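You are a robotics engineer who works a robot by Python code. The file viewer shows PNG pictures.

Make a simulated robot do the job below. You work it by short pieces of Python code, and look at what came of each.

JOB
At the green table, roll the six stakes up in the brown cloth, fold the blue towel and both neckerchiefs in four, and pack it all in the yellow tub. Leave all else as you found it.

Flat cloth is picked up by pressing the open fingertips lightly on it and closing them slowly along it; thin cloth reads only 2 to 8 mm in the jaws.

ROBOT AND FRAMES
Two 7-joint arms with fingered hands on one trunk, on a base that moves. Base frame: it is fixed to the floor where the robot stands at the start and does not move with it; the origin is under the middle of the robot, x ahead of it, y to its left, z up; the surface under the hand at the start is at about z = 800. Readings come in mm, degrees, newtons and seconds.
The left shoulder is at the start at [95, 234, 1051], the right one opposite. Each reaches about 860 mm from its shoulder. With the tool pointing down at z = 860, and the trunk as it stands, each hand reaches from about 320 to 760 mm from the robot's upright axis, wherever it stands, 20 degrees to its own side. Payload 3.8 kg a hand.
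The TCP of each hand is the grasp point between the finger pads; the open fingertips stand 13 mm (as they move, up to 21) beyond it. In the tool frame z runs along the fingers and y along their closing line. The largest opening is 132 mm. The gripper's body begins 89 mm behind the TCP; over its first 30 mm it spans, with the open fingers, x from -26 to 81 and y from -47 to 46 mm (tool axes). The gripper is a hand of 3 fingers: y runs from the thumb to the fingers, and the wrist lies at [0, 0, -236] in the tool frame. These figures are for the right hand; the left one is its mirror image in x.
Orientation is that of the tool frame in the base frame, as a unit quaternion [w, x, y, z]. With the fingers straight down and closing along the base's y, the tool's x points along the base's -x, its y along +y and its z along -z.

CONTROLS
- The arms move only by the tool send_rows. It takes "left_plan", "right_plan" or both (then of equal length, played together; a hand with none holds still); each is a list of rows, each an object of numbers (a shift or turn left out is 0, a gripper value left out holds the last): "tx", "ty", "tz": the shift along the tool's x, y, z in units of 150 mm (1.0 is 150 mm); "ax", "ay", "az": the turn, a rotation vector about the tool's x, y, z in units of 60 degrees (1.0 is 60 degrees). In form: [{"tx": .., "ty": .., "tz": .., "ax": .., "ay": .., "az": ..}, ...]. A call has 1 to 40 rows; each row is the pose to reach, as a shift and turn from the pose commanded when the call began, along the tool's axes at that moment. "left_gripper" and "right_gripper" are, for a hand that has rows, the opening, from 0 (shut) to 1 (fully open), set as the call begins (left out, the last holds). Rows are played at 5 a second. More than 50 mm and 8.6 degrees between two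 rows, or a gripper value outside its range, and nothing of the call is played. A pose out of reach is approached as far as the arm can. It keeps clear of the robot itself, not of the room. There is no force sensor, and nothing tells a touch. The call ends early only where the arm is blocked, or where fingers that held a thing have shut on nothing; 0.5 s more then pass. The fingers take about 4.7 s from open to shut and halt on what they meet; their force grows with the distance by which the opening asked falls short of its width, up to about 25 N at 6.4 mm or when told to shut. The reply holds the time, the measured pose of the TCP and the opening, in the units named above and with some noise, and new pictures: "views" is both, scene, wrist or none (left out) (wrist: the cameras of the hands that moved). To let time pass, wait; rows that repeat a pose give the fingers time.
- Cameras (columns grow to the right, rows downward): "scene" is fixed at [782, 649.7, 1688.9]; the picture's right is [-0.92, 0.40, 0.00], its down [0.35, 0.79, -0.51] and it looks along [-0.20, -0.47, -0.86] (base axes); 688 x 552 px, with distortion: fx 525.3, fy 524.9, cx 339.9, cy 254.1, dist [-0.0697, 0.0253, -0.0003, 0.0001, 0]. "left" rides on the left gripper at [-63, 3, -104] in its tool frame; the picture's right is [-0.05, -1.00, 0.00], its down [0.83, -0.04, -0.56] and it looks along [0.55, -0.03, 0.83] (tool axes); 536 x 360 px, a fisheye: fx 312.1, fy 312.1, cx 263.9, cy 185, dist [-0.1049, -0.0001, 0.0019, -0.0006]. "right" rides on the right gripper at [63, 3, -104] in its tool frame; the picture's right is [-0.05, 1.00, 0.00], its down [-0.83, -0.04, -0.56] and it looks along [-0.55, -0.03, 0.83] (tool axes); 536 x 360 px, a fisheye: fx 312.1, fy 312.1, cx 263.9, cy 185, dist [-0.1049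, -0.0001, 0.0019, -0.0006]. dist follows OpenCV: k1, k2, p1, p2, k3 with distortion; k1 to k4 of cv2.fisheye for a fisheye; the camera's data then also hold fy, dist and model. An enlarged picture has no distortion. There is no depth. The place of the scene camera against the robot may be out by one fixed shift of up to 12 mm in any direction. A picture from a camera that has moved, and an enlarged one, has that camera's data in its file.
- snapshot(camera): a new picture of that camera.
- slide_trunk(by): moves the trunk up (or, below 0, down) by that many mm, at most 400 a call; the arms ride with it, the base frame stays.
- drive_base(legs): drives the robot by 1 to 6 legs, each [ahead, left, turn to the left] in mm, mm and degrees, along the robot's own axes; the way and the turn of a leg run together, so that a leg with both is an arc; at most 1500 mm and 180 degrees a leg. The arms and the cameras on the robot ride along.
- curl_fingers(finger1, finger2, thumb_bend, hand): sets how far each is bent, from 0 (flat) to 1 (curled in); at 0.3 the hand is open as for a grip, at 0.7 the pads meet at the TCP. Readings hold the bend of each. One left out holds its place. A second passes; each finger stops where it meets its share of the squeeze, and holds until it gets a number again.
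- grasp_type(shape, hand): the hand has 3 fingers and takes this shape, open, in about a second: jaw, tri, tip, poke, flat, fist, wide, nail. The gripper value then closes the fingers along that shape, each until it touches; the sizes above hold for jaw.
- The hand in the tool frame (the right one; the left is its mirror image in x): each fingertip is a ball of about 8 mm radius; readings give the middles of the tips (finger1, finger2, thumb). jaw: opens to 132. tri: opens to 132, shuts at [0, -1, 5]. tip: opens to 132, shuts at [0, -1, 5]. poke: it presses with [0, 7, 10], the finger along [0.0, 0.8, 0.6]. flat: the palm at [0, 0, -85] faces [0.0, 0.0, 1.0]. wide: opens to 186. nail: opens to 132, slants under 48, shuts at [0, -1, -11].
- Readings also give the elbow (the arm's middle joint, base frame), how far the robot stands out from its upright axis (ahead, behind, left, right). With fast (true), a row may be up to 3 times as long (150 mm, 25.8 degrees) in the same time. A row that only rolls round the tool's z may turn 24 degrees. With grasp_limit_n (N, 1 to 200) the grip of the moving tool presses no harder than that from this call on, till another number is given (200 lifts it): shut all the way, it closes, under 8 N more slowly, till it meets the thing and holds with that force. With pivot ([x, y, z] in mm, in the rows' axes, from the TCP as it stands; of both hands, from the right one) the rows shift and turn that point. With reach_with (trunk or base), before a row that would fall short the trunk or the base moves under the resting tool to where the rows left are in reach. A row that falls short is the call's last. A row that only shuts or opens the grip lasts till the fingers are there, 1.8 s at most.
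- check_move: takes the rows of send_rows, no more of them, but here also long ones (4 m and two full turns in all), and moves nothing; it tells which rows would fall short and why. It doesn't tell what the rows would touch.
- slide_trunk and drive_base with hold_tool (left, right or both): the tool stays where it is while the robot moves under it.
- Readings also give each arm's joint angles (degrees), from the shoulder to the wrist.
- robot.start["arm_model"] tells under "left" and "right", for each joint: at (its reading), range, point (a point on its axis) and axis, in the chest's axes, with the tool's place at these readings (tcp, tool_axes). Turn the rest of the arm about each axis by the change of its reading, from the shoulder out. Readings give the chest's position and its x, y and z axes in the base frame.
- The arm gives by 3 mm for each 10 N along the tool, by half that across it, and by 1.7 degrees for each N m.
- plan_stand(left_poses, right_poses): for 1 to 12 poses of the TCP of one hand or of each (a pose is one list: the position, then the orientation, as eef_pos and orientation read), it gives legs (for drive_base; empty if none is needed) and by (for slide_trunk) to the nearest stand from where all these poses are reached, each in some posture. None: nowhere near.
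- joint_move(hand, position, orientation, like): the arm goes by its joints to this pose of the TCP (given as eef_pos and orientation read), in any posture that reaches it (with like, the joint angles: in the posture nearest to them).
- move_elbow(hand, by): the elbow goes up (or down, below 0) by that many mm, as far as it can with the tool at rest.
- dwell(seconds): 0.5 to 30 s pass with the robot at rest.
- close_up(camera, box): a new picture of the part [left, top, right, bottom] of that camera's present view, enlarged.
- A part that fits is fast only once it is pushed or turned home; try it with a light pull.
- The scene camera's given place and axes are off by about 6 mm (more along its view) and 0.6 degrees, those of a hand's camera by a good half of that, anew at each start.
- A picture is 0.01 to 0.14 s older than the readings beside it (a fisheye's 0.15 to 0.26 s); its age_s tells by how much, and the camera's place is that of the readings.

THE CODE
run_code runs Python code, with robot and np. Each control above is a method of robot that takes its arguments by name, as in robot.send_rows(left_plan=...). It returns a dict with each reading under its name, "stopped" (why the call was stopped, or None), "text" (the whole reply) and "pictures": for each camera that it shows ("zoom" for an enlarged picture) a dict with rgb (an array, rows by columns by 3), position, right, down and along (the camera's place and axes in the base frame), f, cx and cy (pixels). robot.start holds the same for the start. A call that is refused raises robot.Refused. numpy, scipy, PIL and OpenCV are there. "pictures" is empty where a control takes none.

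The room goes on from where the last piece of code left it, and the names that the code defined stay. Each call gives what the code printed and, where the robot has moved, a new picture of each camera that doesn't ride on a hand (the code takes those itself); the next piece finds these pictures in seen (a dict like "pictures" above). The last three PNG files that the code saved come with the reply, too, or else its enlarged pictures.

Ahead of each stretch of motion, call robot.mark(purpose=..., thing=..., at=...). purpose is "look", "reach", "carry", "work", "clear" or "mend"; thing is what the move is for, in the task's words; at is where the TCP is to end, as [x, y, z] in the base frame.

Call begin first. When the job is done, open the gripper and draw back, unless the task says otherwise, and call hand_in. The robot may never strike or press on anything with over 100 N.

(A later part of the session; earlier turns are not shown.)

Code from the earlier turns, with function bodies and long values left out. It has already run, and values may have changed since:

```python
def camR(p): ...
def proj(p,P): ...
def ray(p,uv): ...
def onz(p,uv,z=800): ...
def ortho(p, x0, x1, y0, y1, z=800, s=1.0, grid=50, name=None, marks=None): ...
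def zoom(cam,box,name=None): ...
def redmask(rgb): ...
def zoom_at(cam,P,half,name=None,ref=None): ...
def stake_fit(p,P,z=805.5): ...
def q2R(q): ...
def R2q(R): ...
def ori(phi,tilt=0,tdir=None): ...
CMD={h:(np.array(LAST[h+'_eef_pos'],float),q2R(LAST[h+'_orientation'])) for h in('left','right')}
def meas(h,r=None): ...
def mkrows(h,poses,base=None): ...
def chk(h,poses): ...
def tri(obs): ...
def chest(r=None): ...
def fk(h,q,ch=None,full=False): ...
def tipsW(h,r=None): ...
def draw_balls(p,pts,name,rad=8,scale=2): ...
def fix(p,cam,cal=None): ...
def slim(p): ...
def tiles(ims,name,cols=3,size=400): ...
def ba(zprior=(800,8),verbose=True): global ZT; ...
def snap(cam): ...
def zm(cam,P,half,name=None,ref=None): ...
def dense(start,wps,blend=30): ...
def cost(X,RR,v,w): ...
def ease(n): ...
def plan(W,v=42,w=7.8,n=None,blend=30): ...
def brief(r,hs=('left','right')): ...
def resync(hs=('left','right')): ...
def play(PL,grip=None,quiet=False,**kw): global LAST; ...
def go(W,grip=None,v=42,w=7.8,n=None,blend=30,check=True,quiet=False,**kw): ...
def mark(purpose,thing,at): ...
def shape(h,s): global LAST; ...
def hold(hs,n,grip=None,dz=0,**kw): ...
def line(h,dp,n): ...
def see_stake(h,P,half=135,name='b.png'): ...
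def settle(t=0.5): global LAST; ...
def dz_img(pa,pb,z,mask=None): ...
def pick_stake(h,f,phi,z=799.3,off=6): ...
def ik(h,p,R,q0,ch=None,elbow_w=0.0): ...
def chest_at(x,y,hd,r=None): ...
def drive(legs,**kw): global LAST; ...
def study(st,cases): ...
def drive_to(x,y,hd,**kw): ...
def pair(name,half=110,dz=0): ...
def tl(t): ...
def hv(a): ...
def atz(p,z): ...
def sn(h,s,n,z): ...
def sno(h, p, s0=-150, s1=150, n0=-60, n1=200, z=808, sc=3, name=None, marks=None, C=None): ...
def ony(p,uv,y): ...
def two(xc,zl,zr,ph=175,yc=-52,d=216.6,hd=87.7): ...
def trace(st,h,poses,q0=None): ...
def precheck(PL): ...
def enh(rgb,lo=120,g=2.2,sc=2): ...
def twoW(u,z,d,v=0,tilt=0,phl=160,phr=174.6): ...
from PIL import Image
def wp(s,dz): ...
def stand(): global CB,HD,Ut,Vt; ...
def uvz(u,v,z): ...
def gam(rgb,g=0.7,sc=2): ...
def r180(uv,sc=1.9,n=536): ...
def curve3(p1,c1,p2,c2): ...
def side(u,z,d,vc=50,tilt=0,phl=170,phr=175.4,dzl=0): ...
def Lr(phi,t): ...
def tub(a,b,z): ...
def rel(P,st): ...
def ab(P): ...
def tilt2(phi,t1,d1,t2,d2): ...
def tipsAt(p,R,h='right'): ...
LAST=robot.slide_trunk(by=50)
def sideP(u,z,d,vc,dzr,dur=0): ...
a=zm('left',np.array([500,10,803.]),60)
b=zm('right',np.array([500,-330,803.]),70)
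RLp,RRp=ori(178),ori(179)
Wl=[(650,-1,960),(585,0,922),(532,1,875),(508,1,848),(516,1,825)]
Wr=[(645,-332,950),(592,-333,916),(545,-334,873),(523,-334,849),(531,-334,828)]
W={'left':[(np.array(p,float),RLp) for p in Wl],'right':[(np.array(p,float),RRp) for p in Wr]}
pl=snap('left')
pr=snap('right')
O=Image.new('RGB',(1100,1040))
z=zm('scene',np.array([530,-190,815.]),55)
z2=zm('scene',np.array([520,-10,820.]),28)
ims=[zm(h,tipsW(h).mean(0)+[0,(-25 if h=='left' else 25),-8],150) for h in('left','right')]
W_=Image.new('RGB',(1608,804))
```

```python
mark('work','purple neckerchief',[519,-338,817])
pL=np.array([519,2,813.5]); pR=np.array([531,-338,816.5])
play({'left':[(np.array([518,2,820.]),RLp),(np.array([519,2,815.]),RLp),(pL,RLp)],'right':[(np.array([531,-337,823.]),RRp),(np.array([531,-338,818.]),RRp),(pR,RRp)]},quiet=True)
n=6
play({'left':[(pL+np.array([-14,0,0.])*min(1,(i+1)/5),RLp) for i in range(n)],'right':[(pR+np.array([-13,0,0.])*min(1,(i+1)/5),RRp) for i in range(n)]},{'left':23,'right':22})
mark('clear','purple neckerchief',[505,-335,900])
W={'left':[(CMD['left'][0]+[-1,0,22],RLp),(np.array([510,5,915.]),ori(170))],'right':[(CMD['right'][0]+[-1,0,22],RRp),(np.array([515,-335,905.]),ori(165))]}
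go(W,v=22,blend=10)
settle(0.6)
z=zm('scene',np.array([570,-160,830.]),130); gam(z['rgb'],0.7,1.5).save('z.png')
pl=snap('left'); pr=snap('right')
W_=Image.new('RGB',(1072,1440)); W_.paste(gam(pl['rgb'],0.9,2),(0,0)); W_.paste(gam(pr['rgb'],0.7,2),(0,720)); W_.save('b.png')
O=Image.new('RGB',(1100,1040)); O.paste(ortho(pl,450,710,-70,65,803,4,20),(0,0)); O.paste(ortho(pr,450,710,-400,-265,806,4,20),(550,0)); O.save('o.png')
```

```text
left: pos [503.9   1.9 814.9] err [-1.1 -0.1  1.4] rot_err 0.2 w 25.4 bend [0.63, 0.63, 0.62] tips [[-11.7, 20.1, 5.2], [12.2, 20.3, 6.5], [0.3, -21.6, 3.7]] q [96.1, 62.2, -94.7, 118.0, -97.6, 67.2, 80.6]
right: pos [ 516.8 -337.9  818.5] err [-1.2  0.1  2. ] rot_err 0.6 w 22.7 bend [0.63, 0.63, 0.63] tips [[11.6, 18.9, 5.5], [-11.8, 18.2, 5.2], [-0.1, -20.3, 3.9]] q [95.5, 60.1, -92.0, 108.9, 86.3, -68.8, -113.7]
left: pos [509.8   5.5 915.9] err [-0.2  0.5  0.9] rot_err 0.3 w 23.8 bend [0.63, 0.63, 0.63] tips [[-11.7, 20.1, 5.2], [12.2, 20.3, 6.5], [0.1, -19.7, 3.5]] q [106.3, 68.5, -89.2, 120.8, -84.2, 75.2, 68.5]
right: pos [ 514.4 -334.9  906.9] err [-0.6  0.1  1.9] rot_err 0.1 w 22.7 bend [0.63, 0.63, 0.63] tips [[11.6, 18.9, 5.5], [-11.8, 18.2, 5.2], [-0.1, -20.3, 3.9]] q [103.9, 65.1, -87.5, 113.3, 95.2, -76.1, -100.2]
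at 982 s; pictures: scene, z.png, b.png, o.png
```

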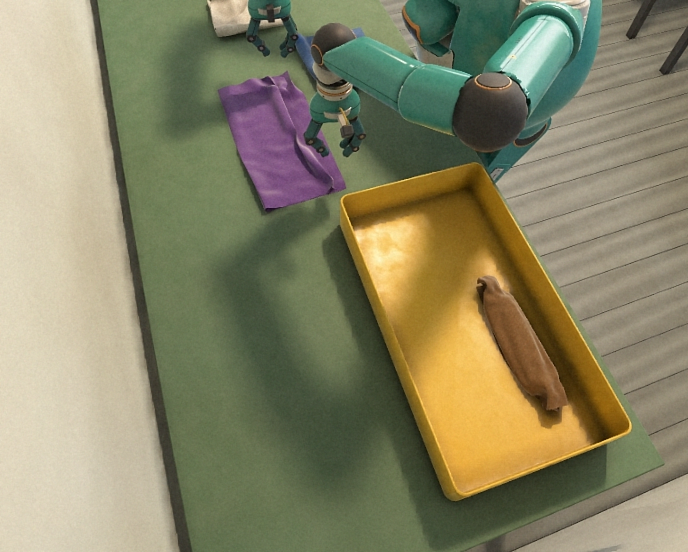

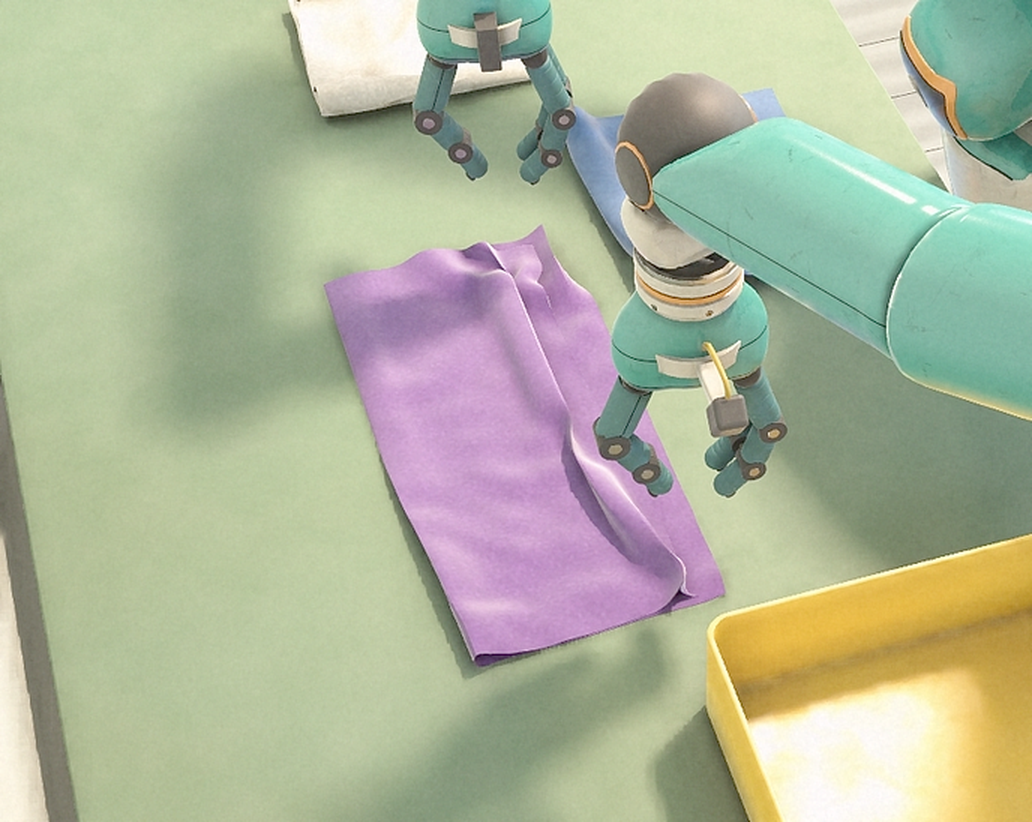

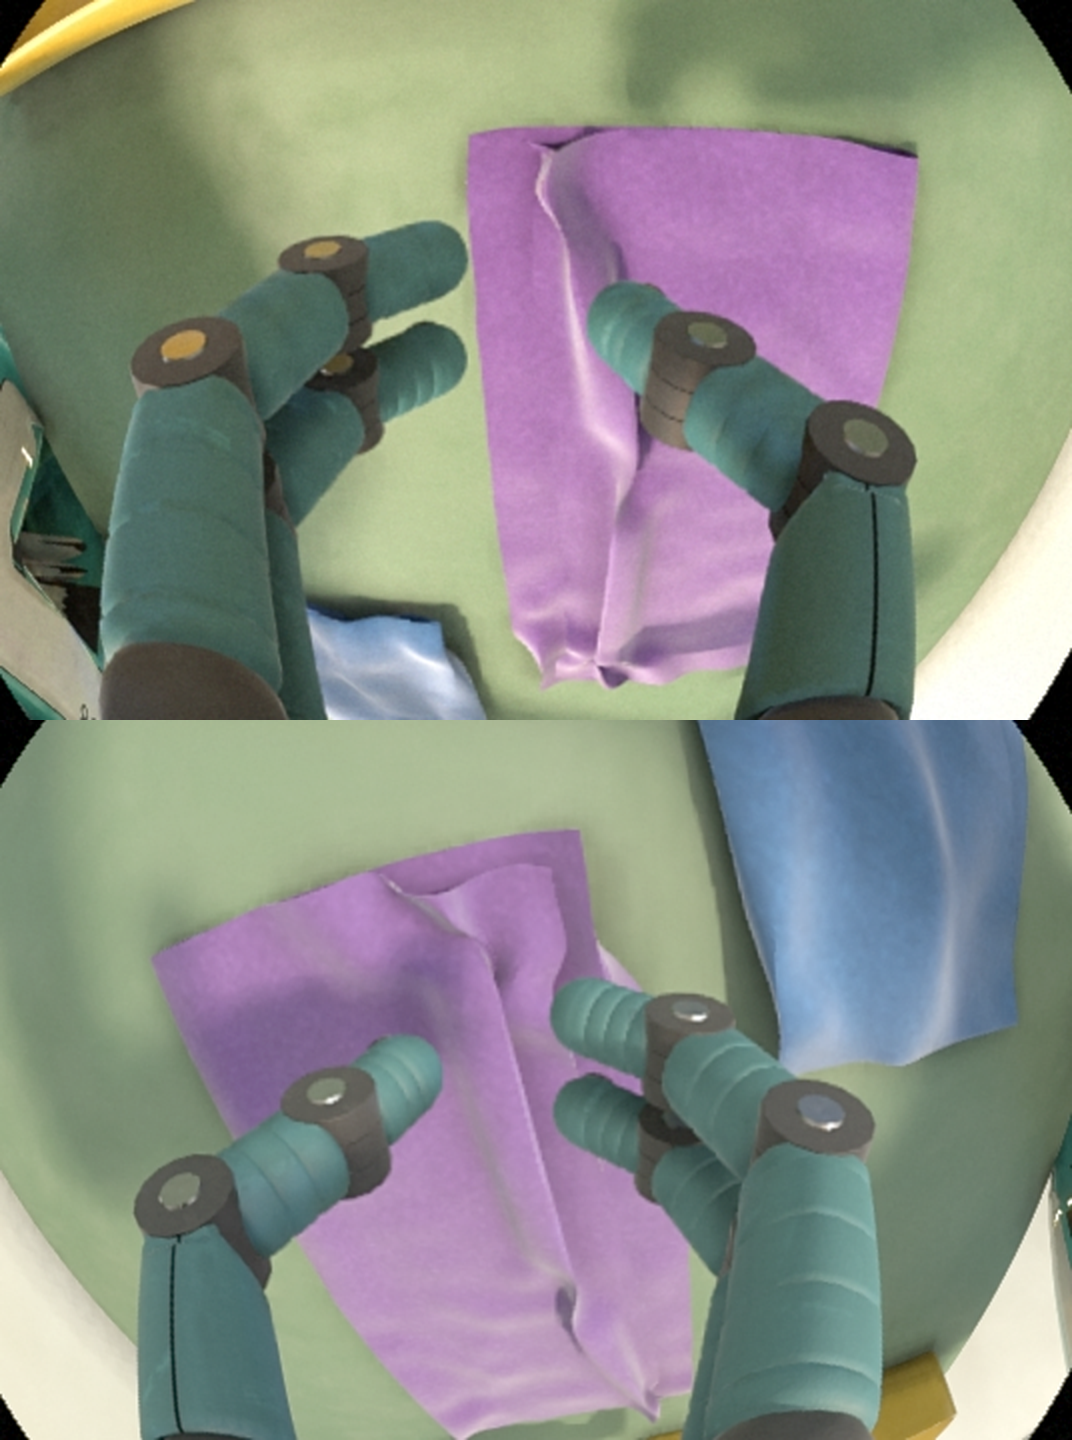

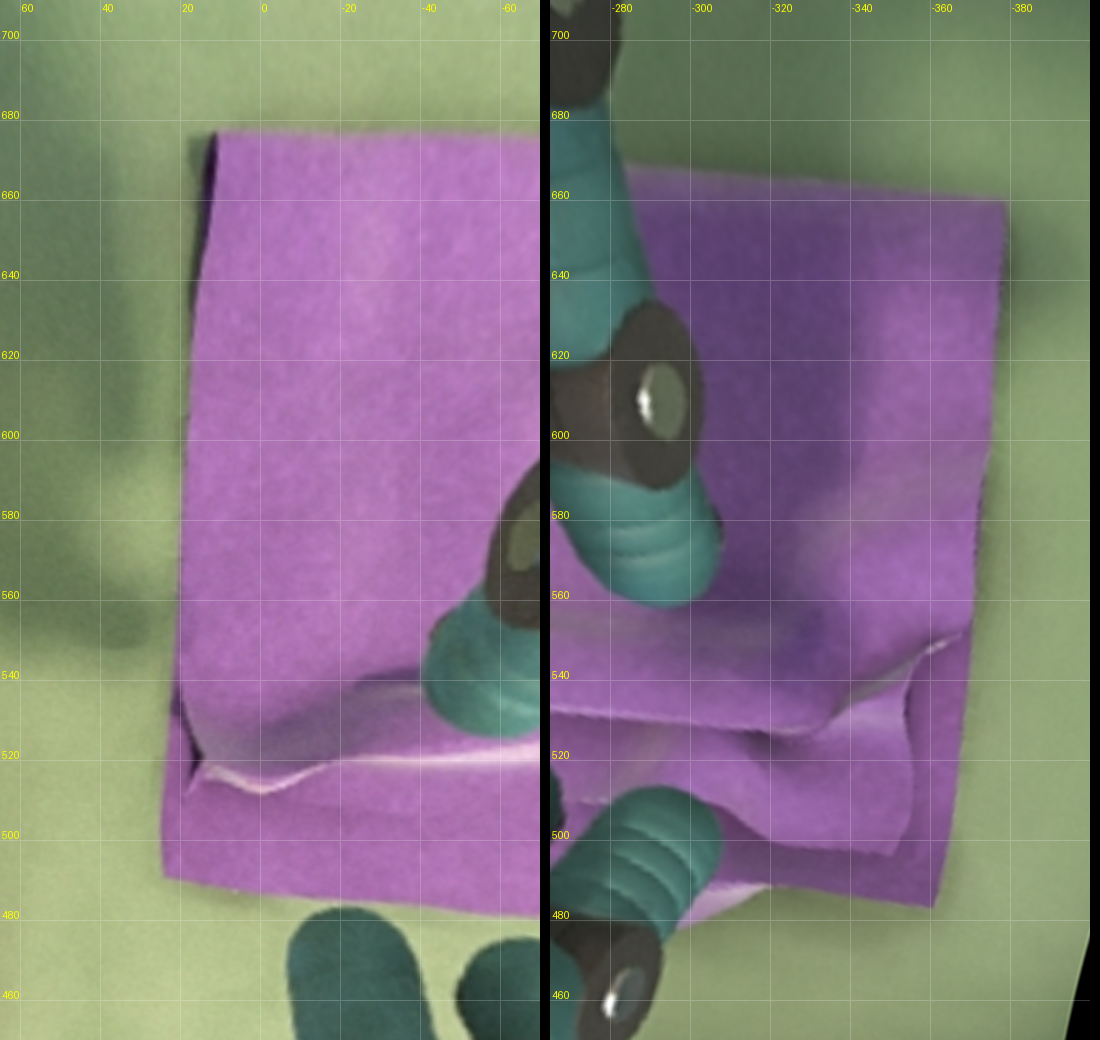

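```python
mark('work','purple neckerchief',[533,-335,816])
RS_=ori(178)
pR=np.array([533,-335,816.5])
W={'right':[(np.array([531,-335,865.]),RS_),(pR,RS_)],'left':[(np.array([560,-60,930.]),ori(145)),(np.array([610,-130,935.]),ori(120))]}
go(W,grip={'right':38,'left':42},v=22,blend=12)
print(tipsW('right').round(1))
hold(['right'],7,{'right':70})
go({'right':[(pR+[0,0,25],RS_),(np.array([520,-335,900.]),ori(140))]},v=22,blend=10)
settle(0.6)
z=zm('scene',np.array([570,-300,810.]),55); gam(z['rgb'],0.7,1.5).save('z.png')
pr=snap('right'); gam(pr['rgb']).save('r.png')
a=zm('right',np.array([560,-335,806.]),200)
ortho(a,450,710,-410,-250,806,4,20,'o.png')
```

```text
right: pos [ 531.5 -334.2  818. ] err [-1.5  0.8  1.5] rot_err 0.4 w 38.2 bend [0.59, 0.59, 0.59] tips [[11.3, 26.3, 4.4], [-12.4, 27.3, 5.0], [0.5, -27.5, 4.0]] q [96.0, 58.6, -91.7, 105.8, 87.0, -69.0, -114.2]
left: pos [ 609.3 -129.5  935.8] err [-0.7  0.5  0.8] rot_err 0.3 w 42.1 bend [0.57, 0.57, 0.57] tips [[-11.1, 29.4, 3.8], [12.4, 28.6, 4.9], [0.2, -29.3, 3.6]] q [109.1, 40.9, -84.0, 84.5, -80.9, 82.6, 10.7]
[[ 504.8 -344.5  813.7]
 [ 504.7 -320.7  813. ]
 [ 558.9 -335.8  813.9]]
right: pos [ 531.5 -334.3  818.2] err [-1.5  0.7  1.7] rot_err 0.4 w 68.6 bend [0.49, 0.49, 0.49] tips [[12.7, 42.1, 4.6], [-12.1, 43.0, 4.6], [0.4, -44.2, 4.3]] q [96.0, 58.6, -91.7, 105.8, 87.0, -69.0, -114.2]
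right: pos [ 519.  -334.8  902. ] err [-1.   0.2  2. ] rot_err 0.2 w 68.8 bend [0.49, 0.49, 0.49] tips [[12.7, 42.1, 4.6], [-12.1, 43.0, 4.6], [0.4, -44.2, 4.3]] q [103.6, 64.3, -88.0, 112.0, 94.7, -75.7, -75.6]
at 989 s; pictures: scene, z.png, r.png, o.png
```

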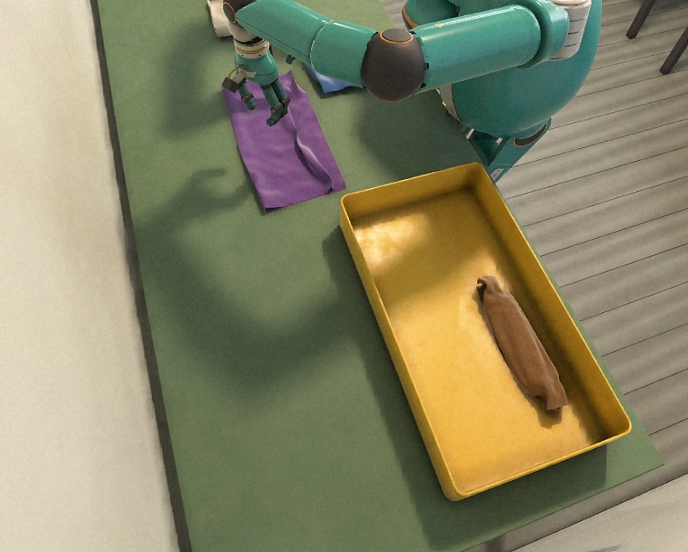

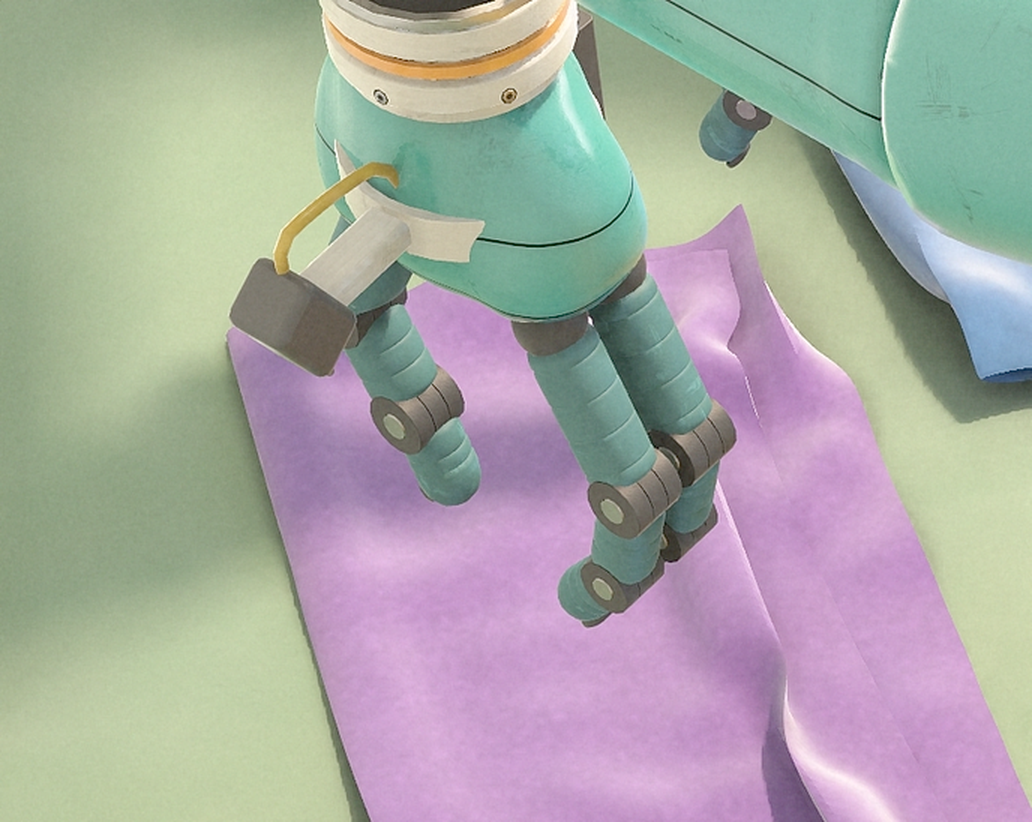

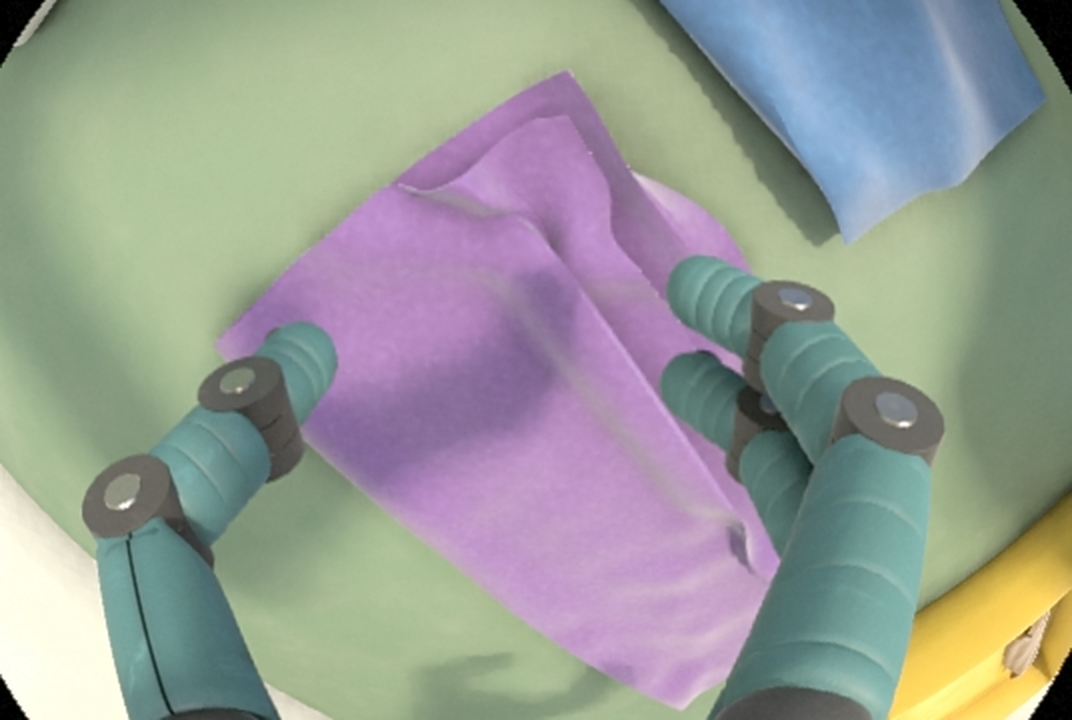

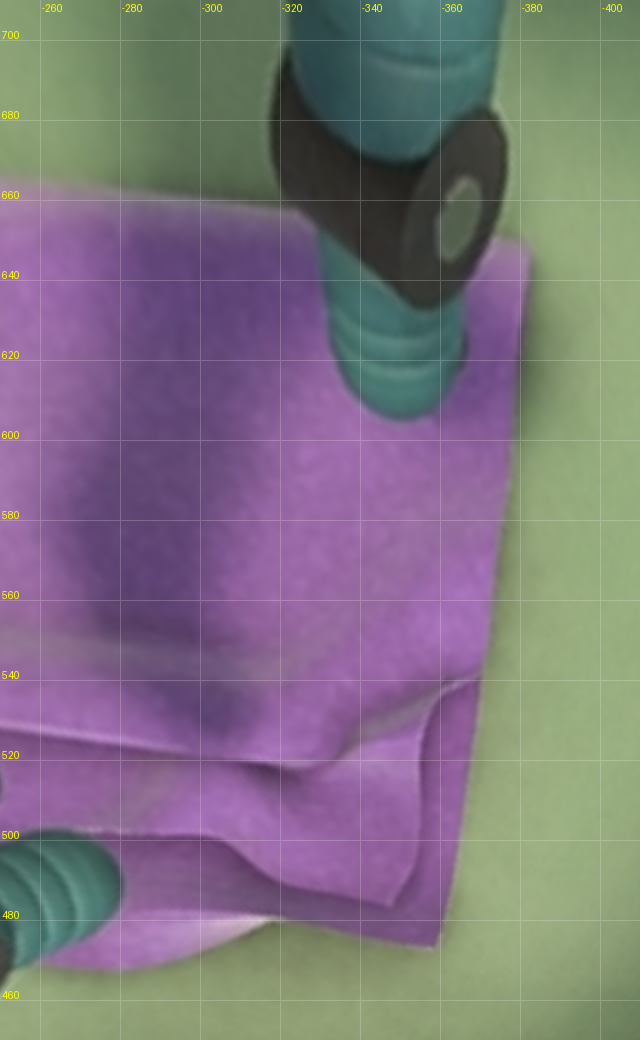

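```python
a=zm('right',np.array([510,-315,808.]),95); gam(a['rgb'],0.9,1.8).save('a.png'); PRa=a
b=zm('left',np.array([520,-310,808.]),70); gam(b['rgb'],0.9,1.8).save('b.png'); PLa=b
z=zm('scene',np.array([505,-300,810.]),26); gam(z['rgb'],0.8,1.5).save('z.png'); PSz=z
```

```text
at 989 s; pictures: a.png, b.png, z.png
```

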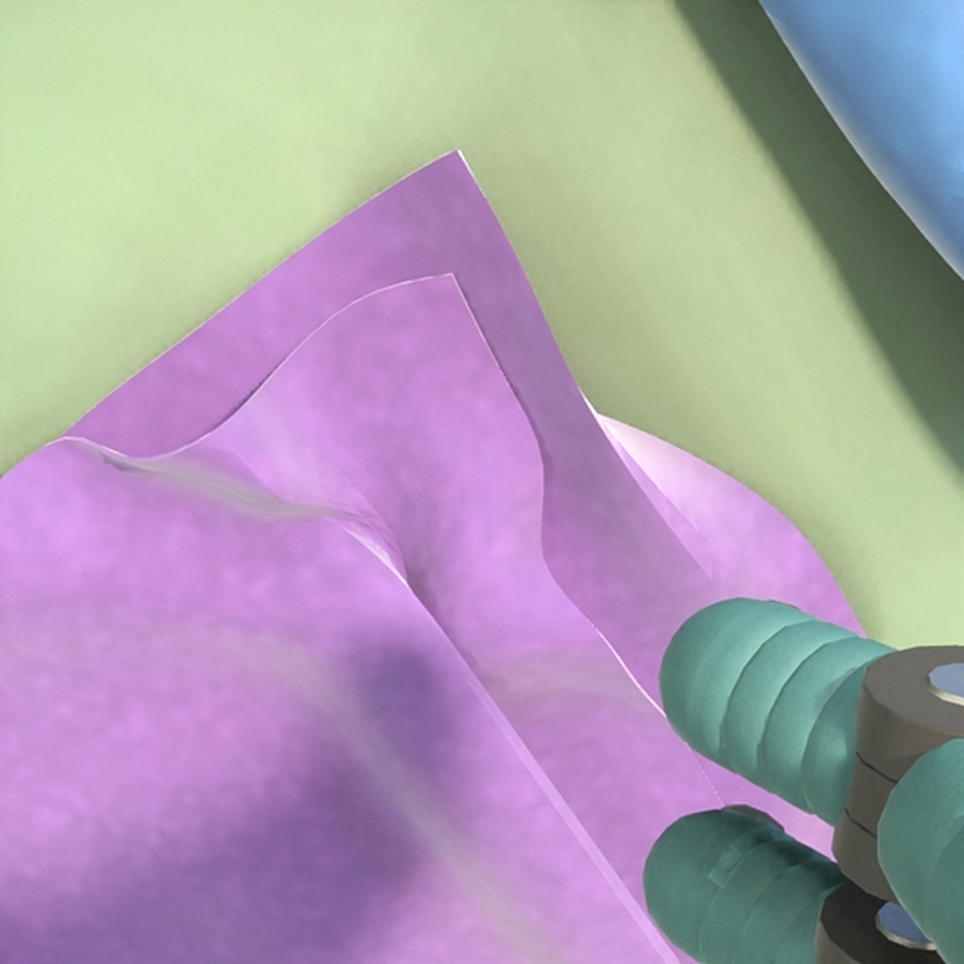

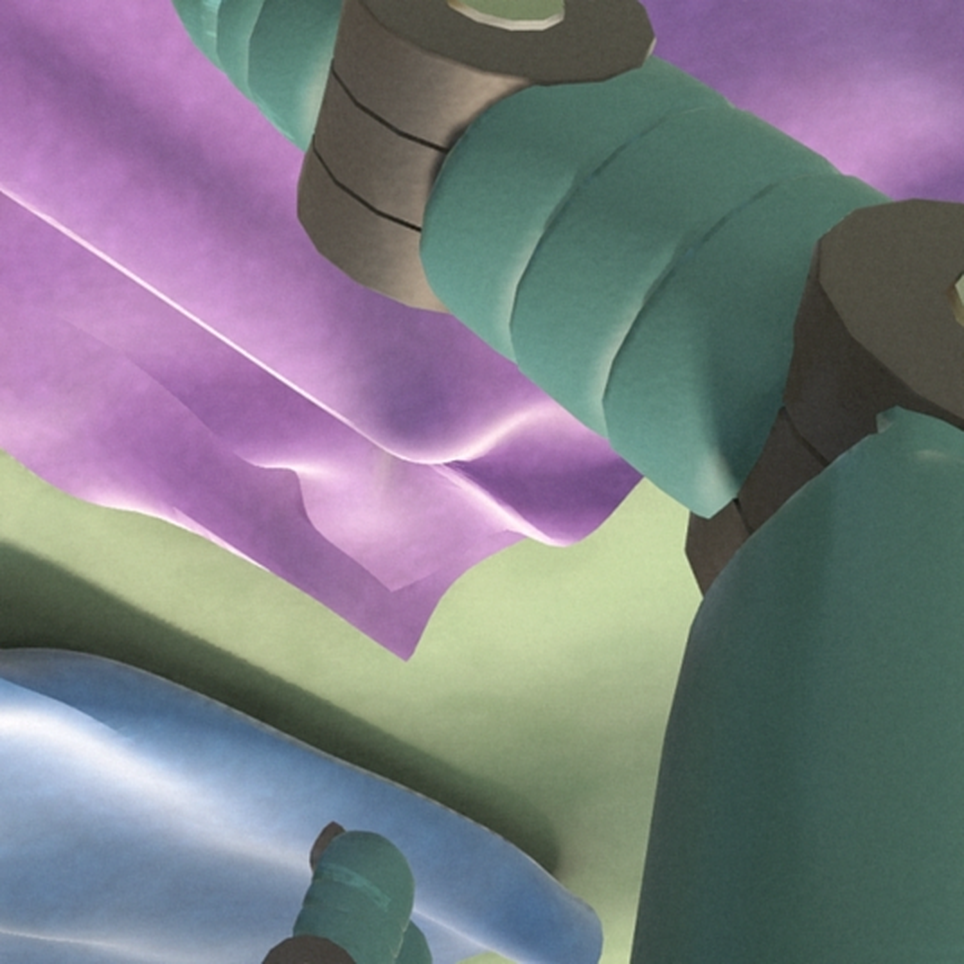

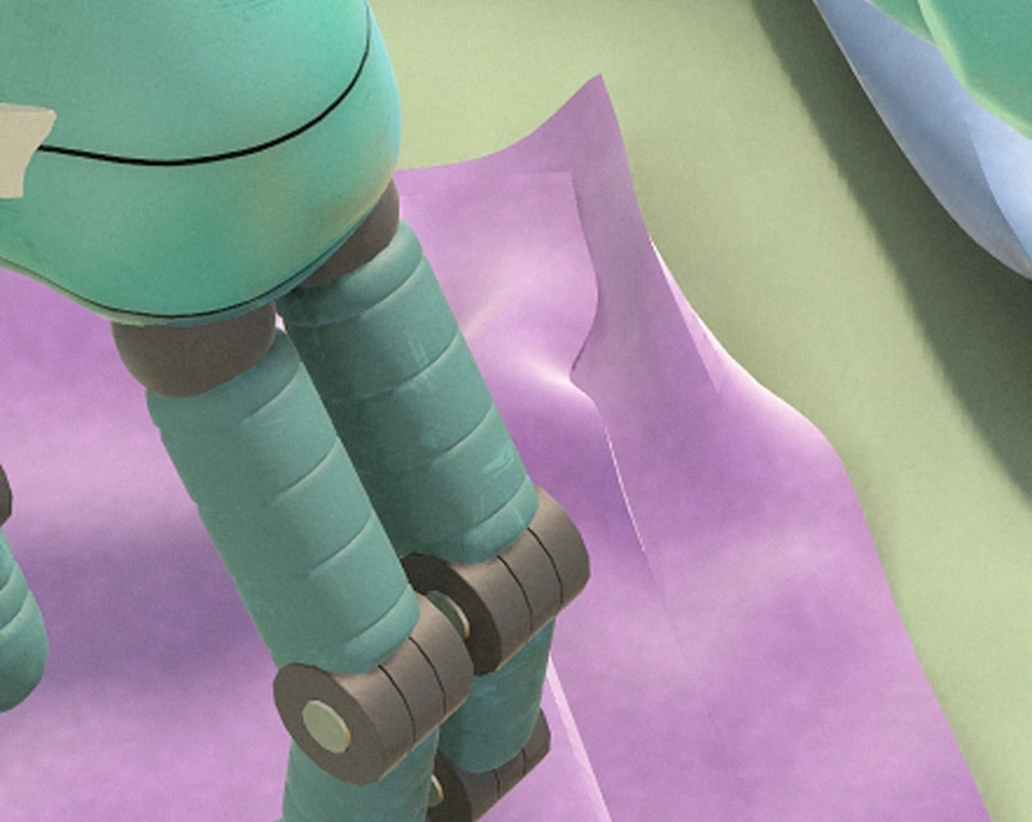

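```python
R83=ori(83)
RLt=ori(83,3,173); RRt=ori(83,3,-7)
W={'left':[(np.array([628,-250,915.]),ori(98)),(np.array([618,-338,885.]),RLt),(np.array([616,-341,852.]),RLt)],
   'right':[(np.array([507,-328,890.]),ori(110)),(np.array([507,-322,872.]),RRt),(np.array([507,-321,852.]),RRt)]}
st=tuple(LAST['robot x, y, heading'])
for h in W:
    for row in trace(st,h,W[h]): print(h,row)
print(rel([616,-341,812],st), LAST['trunk travel left (down, up)'])
W2={h:W[h]+[(atz(W[h][-1][0],812 if h=='left' else 815),W[h][-1][1])] for h in W}
print(precheck(plan(W2,40,7.8,None,20)))
```

```text
left (0, [111, 16, -84, 54, -81, 84, -18], [474, 5, 1180])
left (10, [113, -11, -89, 11, -73, 84, -48], [400, -123, 1142])
left (13, [110, -12, -92, 11, -72, 80, -48], [397, -124, 1125])
right (0, [103, 64, -89, 115, 93, -74, -43], [368, -580, 1207])
right (0, [101, 63, -90, 117, 87, -72, -12], [372, -578, 1197])
right (0, [99, 61, -91, 116, 85, -70, -11], [375, -576, 1186])
(543.3965169566804, -167.660237860228, 812.0) [-445.0, 37.0]
left hand would fall short: row 8, 9, 10, 11 (row 8: the arm is stretched; short by 26.0 mm and 4.0 degrees; the last pose is in reach with the trunk moved by -50.0 mm; with reach_with the robot looks for a place from which the rows are in reach)
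left fingertips at the last pose, as now bent (base frame): [[631.0, -313.0, 807.0], [607.0, -310.0, 808.0], [612.0, -370.0, 809.0]]
right fingertips at the last pose, as now bent (base frame): [[499.0, -278.0, 811.0], [523.0, -280.0, 812.0], [501.0, -365.0, 813.0]]
False
at 989 s; pictures: scene
```

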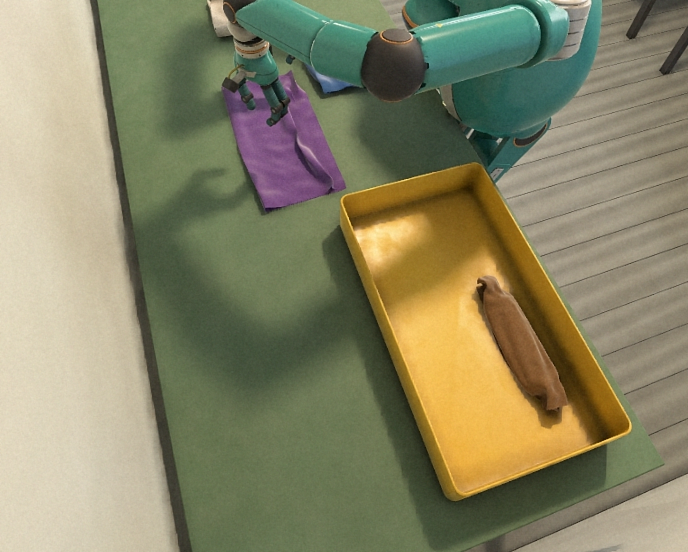

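```python
mark('reach','purple neckerchief',[507,-321,815])
drive_to(88,-235,-4.6,hold_tool='right'); stand(); resync(['left','right']); print(LAST['robot x, y, heading'],CMD['left'][0],CMD['right'][0])
W={'left':[(np.array([620,-300,915.]),ori(98)),(np.array([618,-338,885.]),RLt),(np.array([616,-341,852.]),RLt)],
   'right':[(np.array([505,-328,890.]),ori(105)),(np.array([506,-322,872.]),RRt),(np.array([507,-321,852.]),RRt)]}
W2={h:W[h]+[(atz(W[h][-1][0],812 if h=='left' else 815),W[h][-1][1])] for h in W}
ok=precheck(plan(W2,40,7.8,None,20)); print(ok)
if ok:
    go(W,grip={'left':42,'right':42},v=36,blend=20)
    settle(0.6)
    ims=[]
    for h in ('left','right'):
        c=CMD[h][0]; p=zm(h,atz(c,805),170); T=tipsW(h).copy()
        ims.append(ortho(p,c[0]-70,c[0]+70,c[1]-65,c[1]+65,803 if h=='left' else 806,4.2,10,marks=T))
    O=Image.new('RGB',(ims[0].width+ims[1].width,ims[0].height)); O.paste(ims[0],(0,0)); O.paste(ims[1],(ims[0].width,0)); O.save('o.png')
    z=zm('scene',np.array([560,-320,900.]),90); gam(z['rgb'],0.8,1.5).save('z.png')
```

```text
base [86.5, -237.6, -4.7] None 991.3
left: pos [ 609.4 -233.4  935.5] err [0. 0. 0.] rot_err 0.0 w 42.1 bend [0.57, 0.57, 0.57] tips [[-11.1, 29.4, 3.8], [12.4, 28.6, 4.9], [0.2, -29.3, 3.6]] q [109.5, 40.9, -85.0, 84.3, -80.4, 81.9, 10.5]
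right: pos [ 519.7 -333.6  901.9] err [0. 0. 0.] rot_err 0.0 w 68.8 bend [0.49, 0.49, 0.49] tips [[12.7, 42.1, 4.6], [-12.1, 43.0, 4.6], [0.4, -44.2, 4.3]] q [107.1, 47.8, -87.3, 106.2, 95.1, -76.9, -64.6]
[86.5, -237.6, -4.7] [ 609.4 -233.4  935.5] [ 519.7 -333.6  901.9]
True
left: pos [ 617.1 -340.6  851.6] err [ 1.1  0.4 -0.4] rot_err 0.1 w 42.1 bend [0.57, 0.57, 0.57] tips [[-11.1, 29.4, 3.8], [12.4, 28.6, 4.9], [0.2, -29.3, 3.6]] q [104.7, 15.9, -85.2, 54.3, -82.7, 80.7, -33.1]
right: pos [ 506.2 -320.7  851.8] err [-0.8  0.3 -0.2] rot_err 0.4 w 41.2 bend [0.57, 0.57, 0.57] tips [[12.3, 27.7, 6.1], [-11.6, 28.5, 6.3], [-0.6, -29.5, 4.2]] q [103.8, 44.5, -91.2, 109.2, 86.1, -72.3, -0.3]
at 994 s; pictures: scene, o.png, z.png
```

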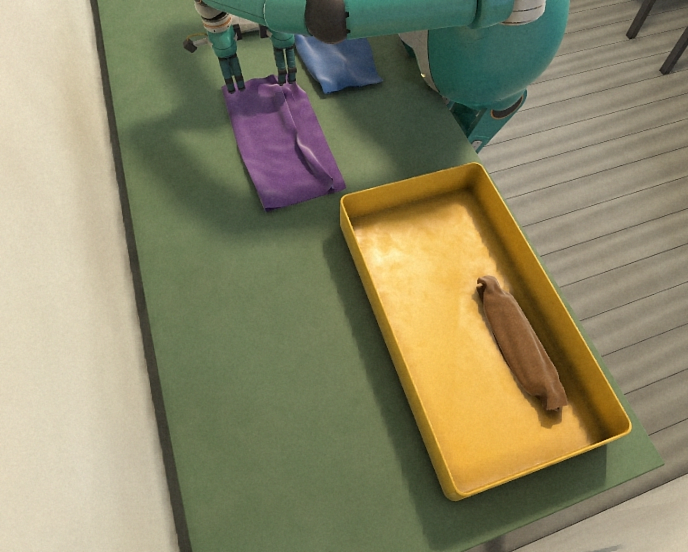

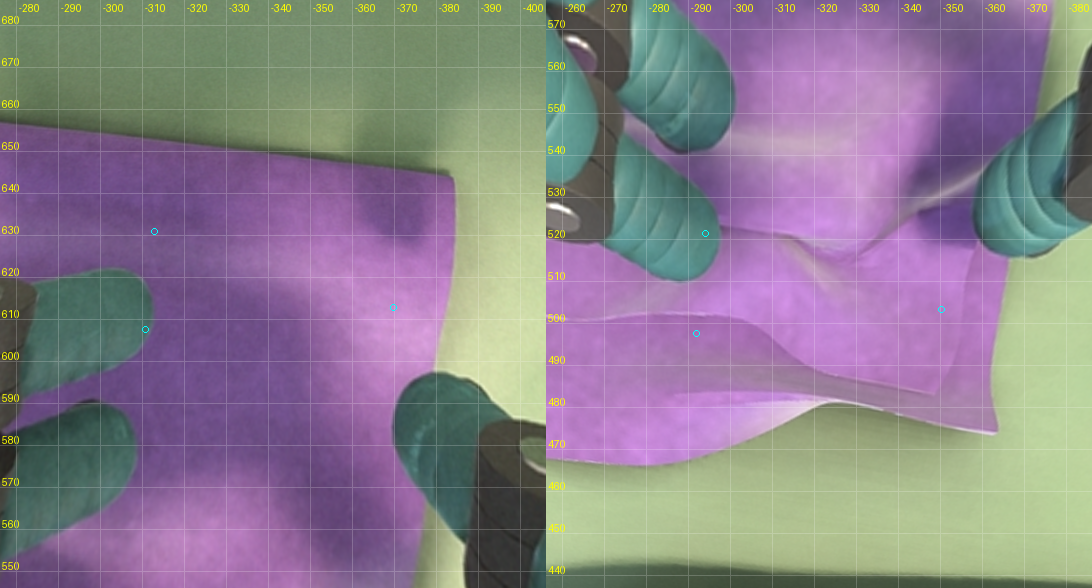

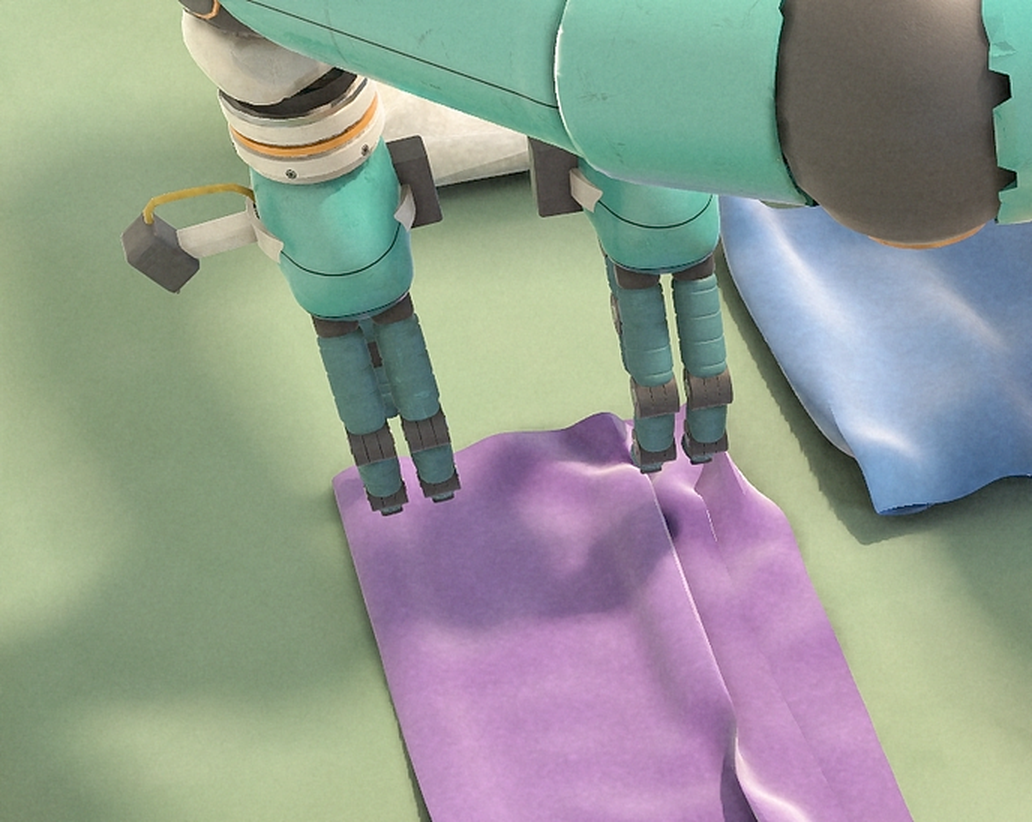

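```python
pL=np.array([611,-342,0.]);pR=np.array([508,-321,0.])
RLt=ori(83,2,173); RRt=ori(83,2,-7)
zs=(840,828,818,813,811.5)
PL={'left':[(atz(pL,z),RLt) for z in zs],'right':[(atz(pR,z+3),RRt) for z in zs]}
ok=precheck(PL); print(ok)
if ok:
    play(PL)
    hold(['left','right'],10,{'left':0,'right':0})
    settle()
    ims=[zm(h,tipsW(h).mean(0),110) for h in('left','right')]
    W_=Image.new('RGB',(1608,804)); W_.paste(gam(ims[0]['rgb'],0.7,1.5),(0,0)); W_.paste(gam(ims[1]['rgb'],0.7,1.5),(804,0)); W_.save('p.png')
    z=zm('scene',np.array([560,-320,820.]),45); gam(z['rgb'],0.8,1.5).save('z.png')
```

```text
True
left: pos [ 611.3 -341.3  813.4] err [0.3 0.7 1.9] rot_err 0.4 w 42.7 bend [0.58, 0.58, 0.57] tips [[-11.1, 29.4, 3.8], [12.4, 28.6, 4.9], [0.2, -29.3, 3.6]] q [101.6, 14.4, -87.3, 54.4, -85.3, 76.8, -31.9]
right: pos [ 508.  -319.3  817.2] err [0.  1.7 2.7] rot_err 0.4 w 42.5 bend [0.58, 0.58, 0.57] tips [[11.3, 28.4, 4.6], [-12.4, 28.8, 4.7], [-0.6, -29.5, 4.2]] q [101.0, 42.5, -93.8, 106.5, 83.2, -68.8, -0.8]
left: pos [ 610.9 -341.7  813.9] err [-0.1  0.3  2.4] rot_err 0.1 w 0.0 bend [0.7, 0.71, 0.7] tips [[-11.2, 7.5, 5.6], [11.8, 5.1, 6.1], [-0.5, -8.0, 4.5]] q [101.6, 14.5, -87.2, 54.5, -85.2, 76.8, -31.9]
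right: pos [ 508.2 -319.1  817.7] err [0.2 1.9 3.2] rot_err 0.4 w 0.0 bend [0.69, 0.69, 0.7] tips [[11.6, 11.4, 4.7], [-12.4, 10.1, 4.2], [-0.2, -1.6, 2.3]] q [101.1, 42.4, -93.7, 106.5, 83.3, -68.9, -0.8]
at 1001 s; pictures: scene, p.png, z.png
```

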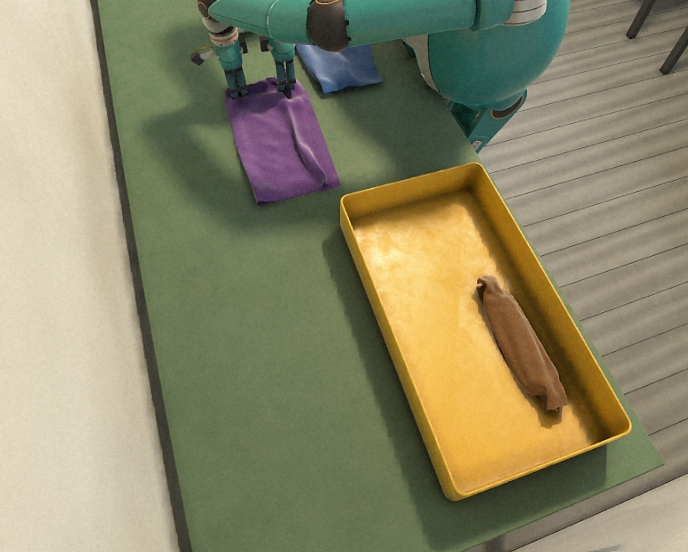

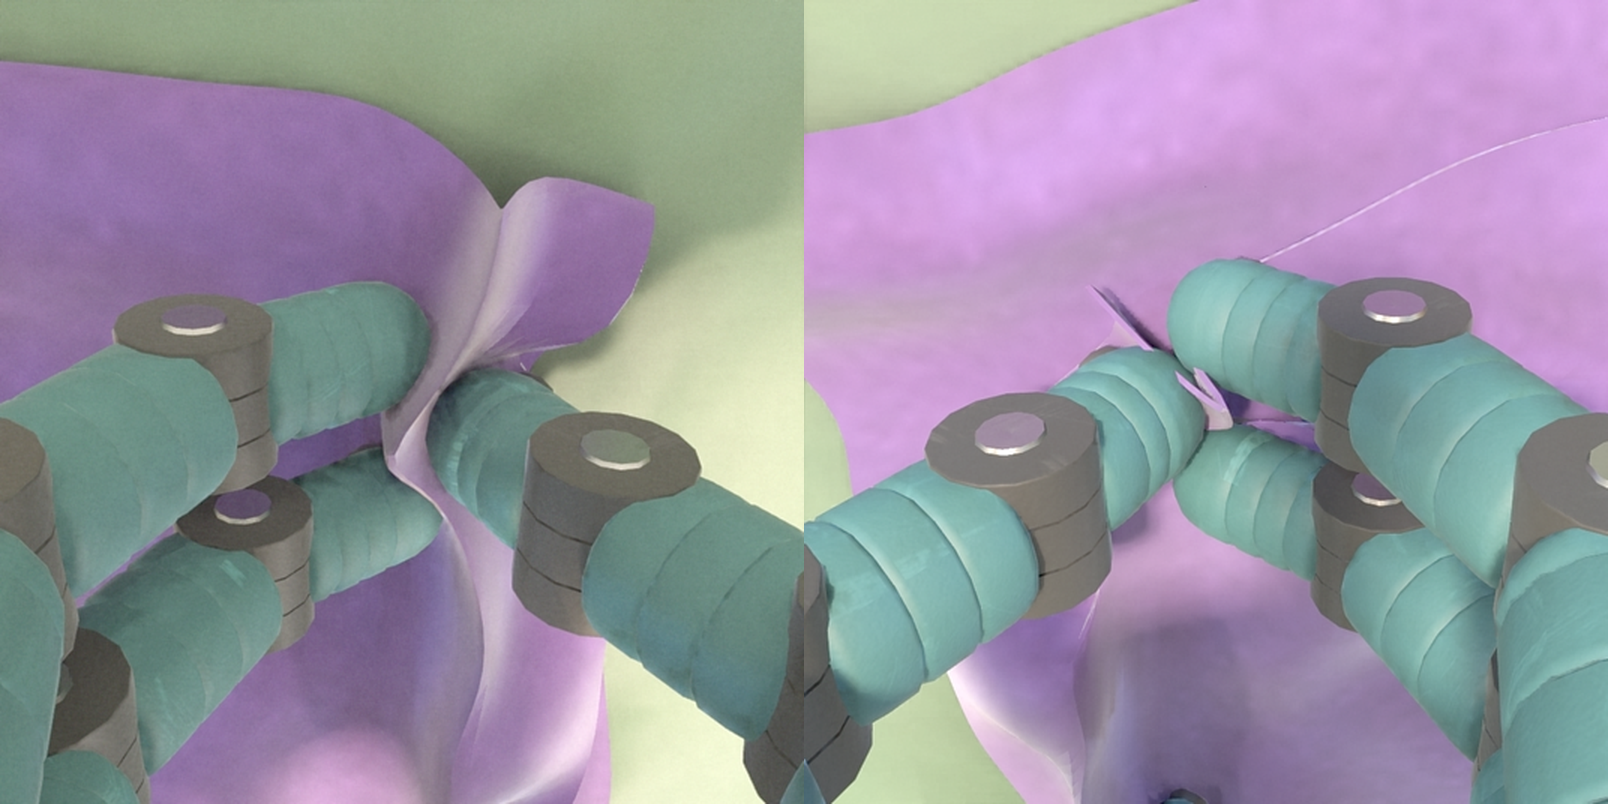

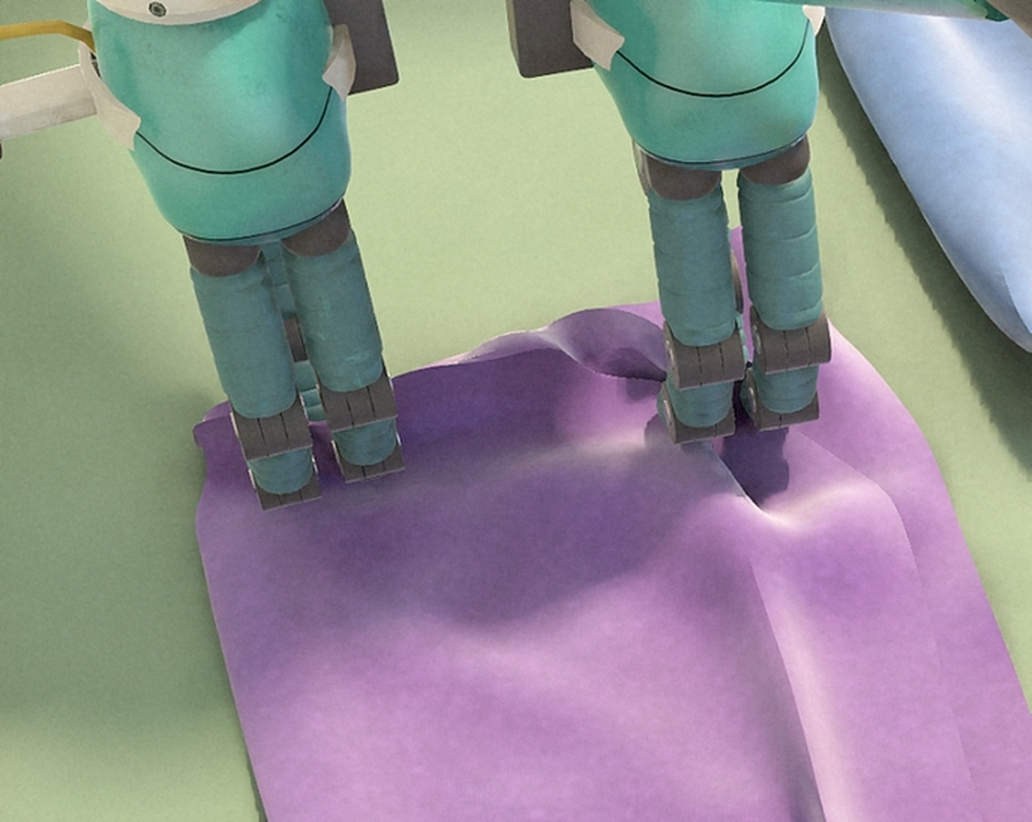

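```python
mark('mend','purple neckerchief',[495,-340,836])
go({'right':[(np.array([506,-324,832.]),RRt),(np.array([497,-336,840.]),RRt)]},v=10,blend=6)
settle()
a=zm('right',np.array([495,-340,815.]),150); gam(a['rgb'],0.8,1.8).save('a.png'); PRa=a
b=zm('left',np.array([510,-335,815.]),80); gam(b['rgb'],0.8,1.8).save('b.png'); PLa=b
z=zm('scene',np.array([520,-320,820.]),38); gam(z['rgb'],0.8,1.5).save('z.png'); PSz=z
```

```text
right: pos [ 496.3 -335.7  839.2] err [-0.7  0.3 -0.8] rot_err 0.2 w 0.0 bend [0.69, 0.69, 0.7] tips [[12.1, 9.8, 5.3], [-12.4, 10.1, 4.2], [-0.2, -1.6, 2.3]] q [102.4, 46.7, -92.7, 111.6, 84.5, -70.5, -0.1]
at 1004 s; pictures: scene, a.png, b.png, z.png
```

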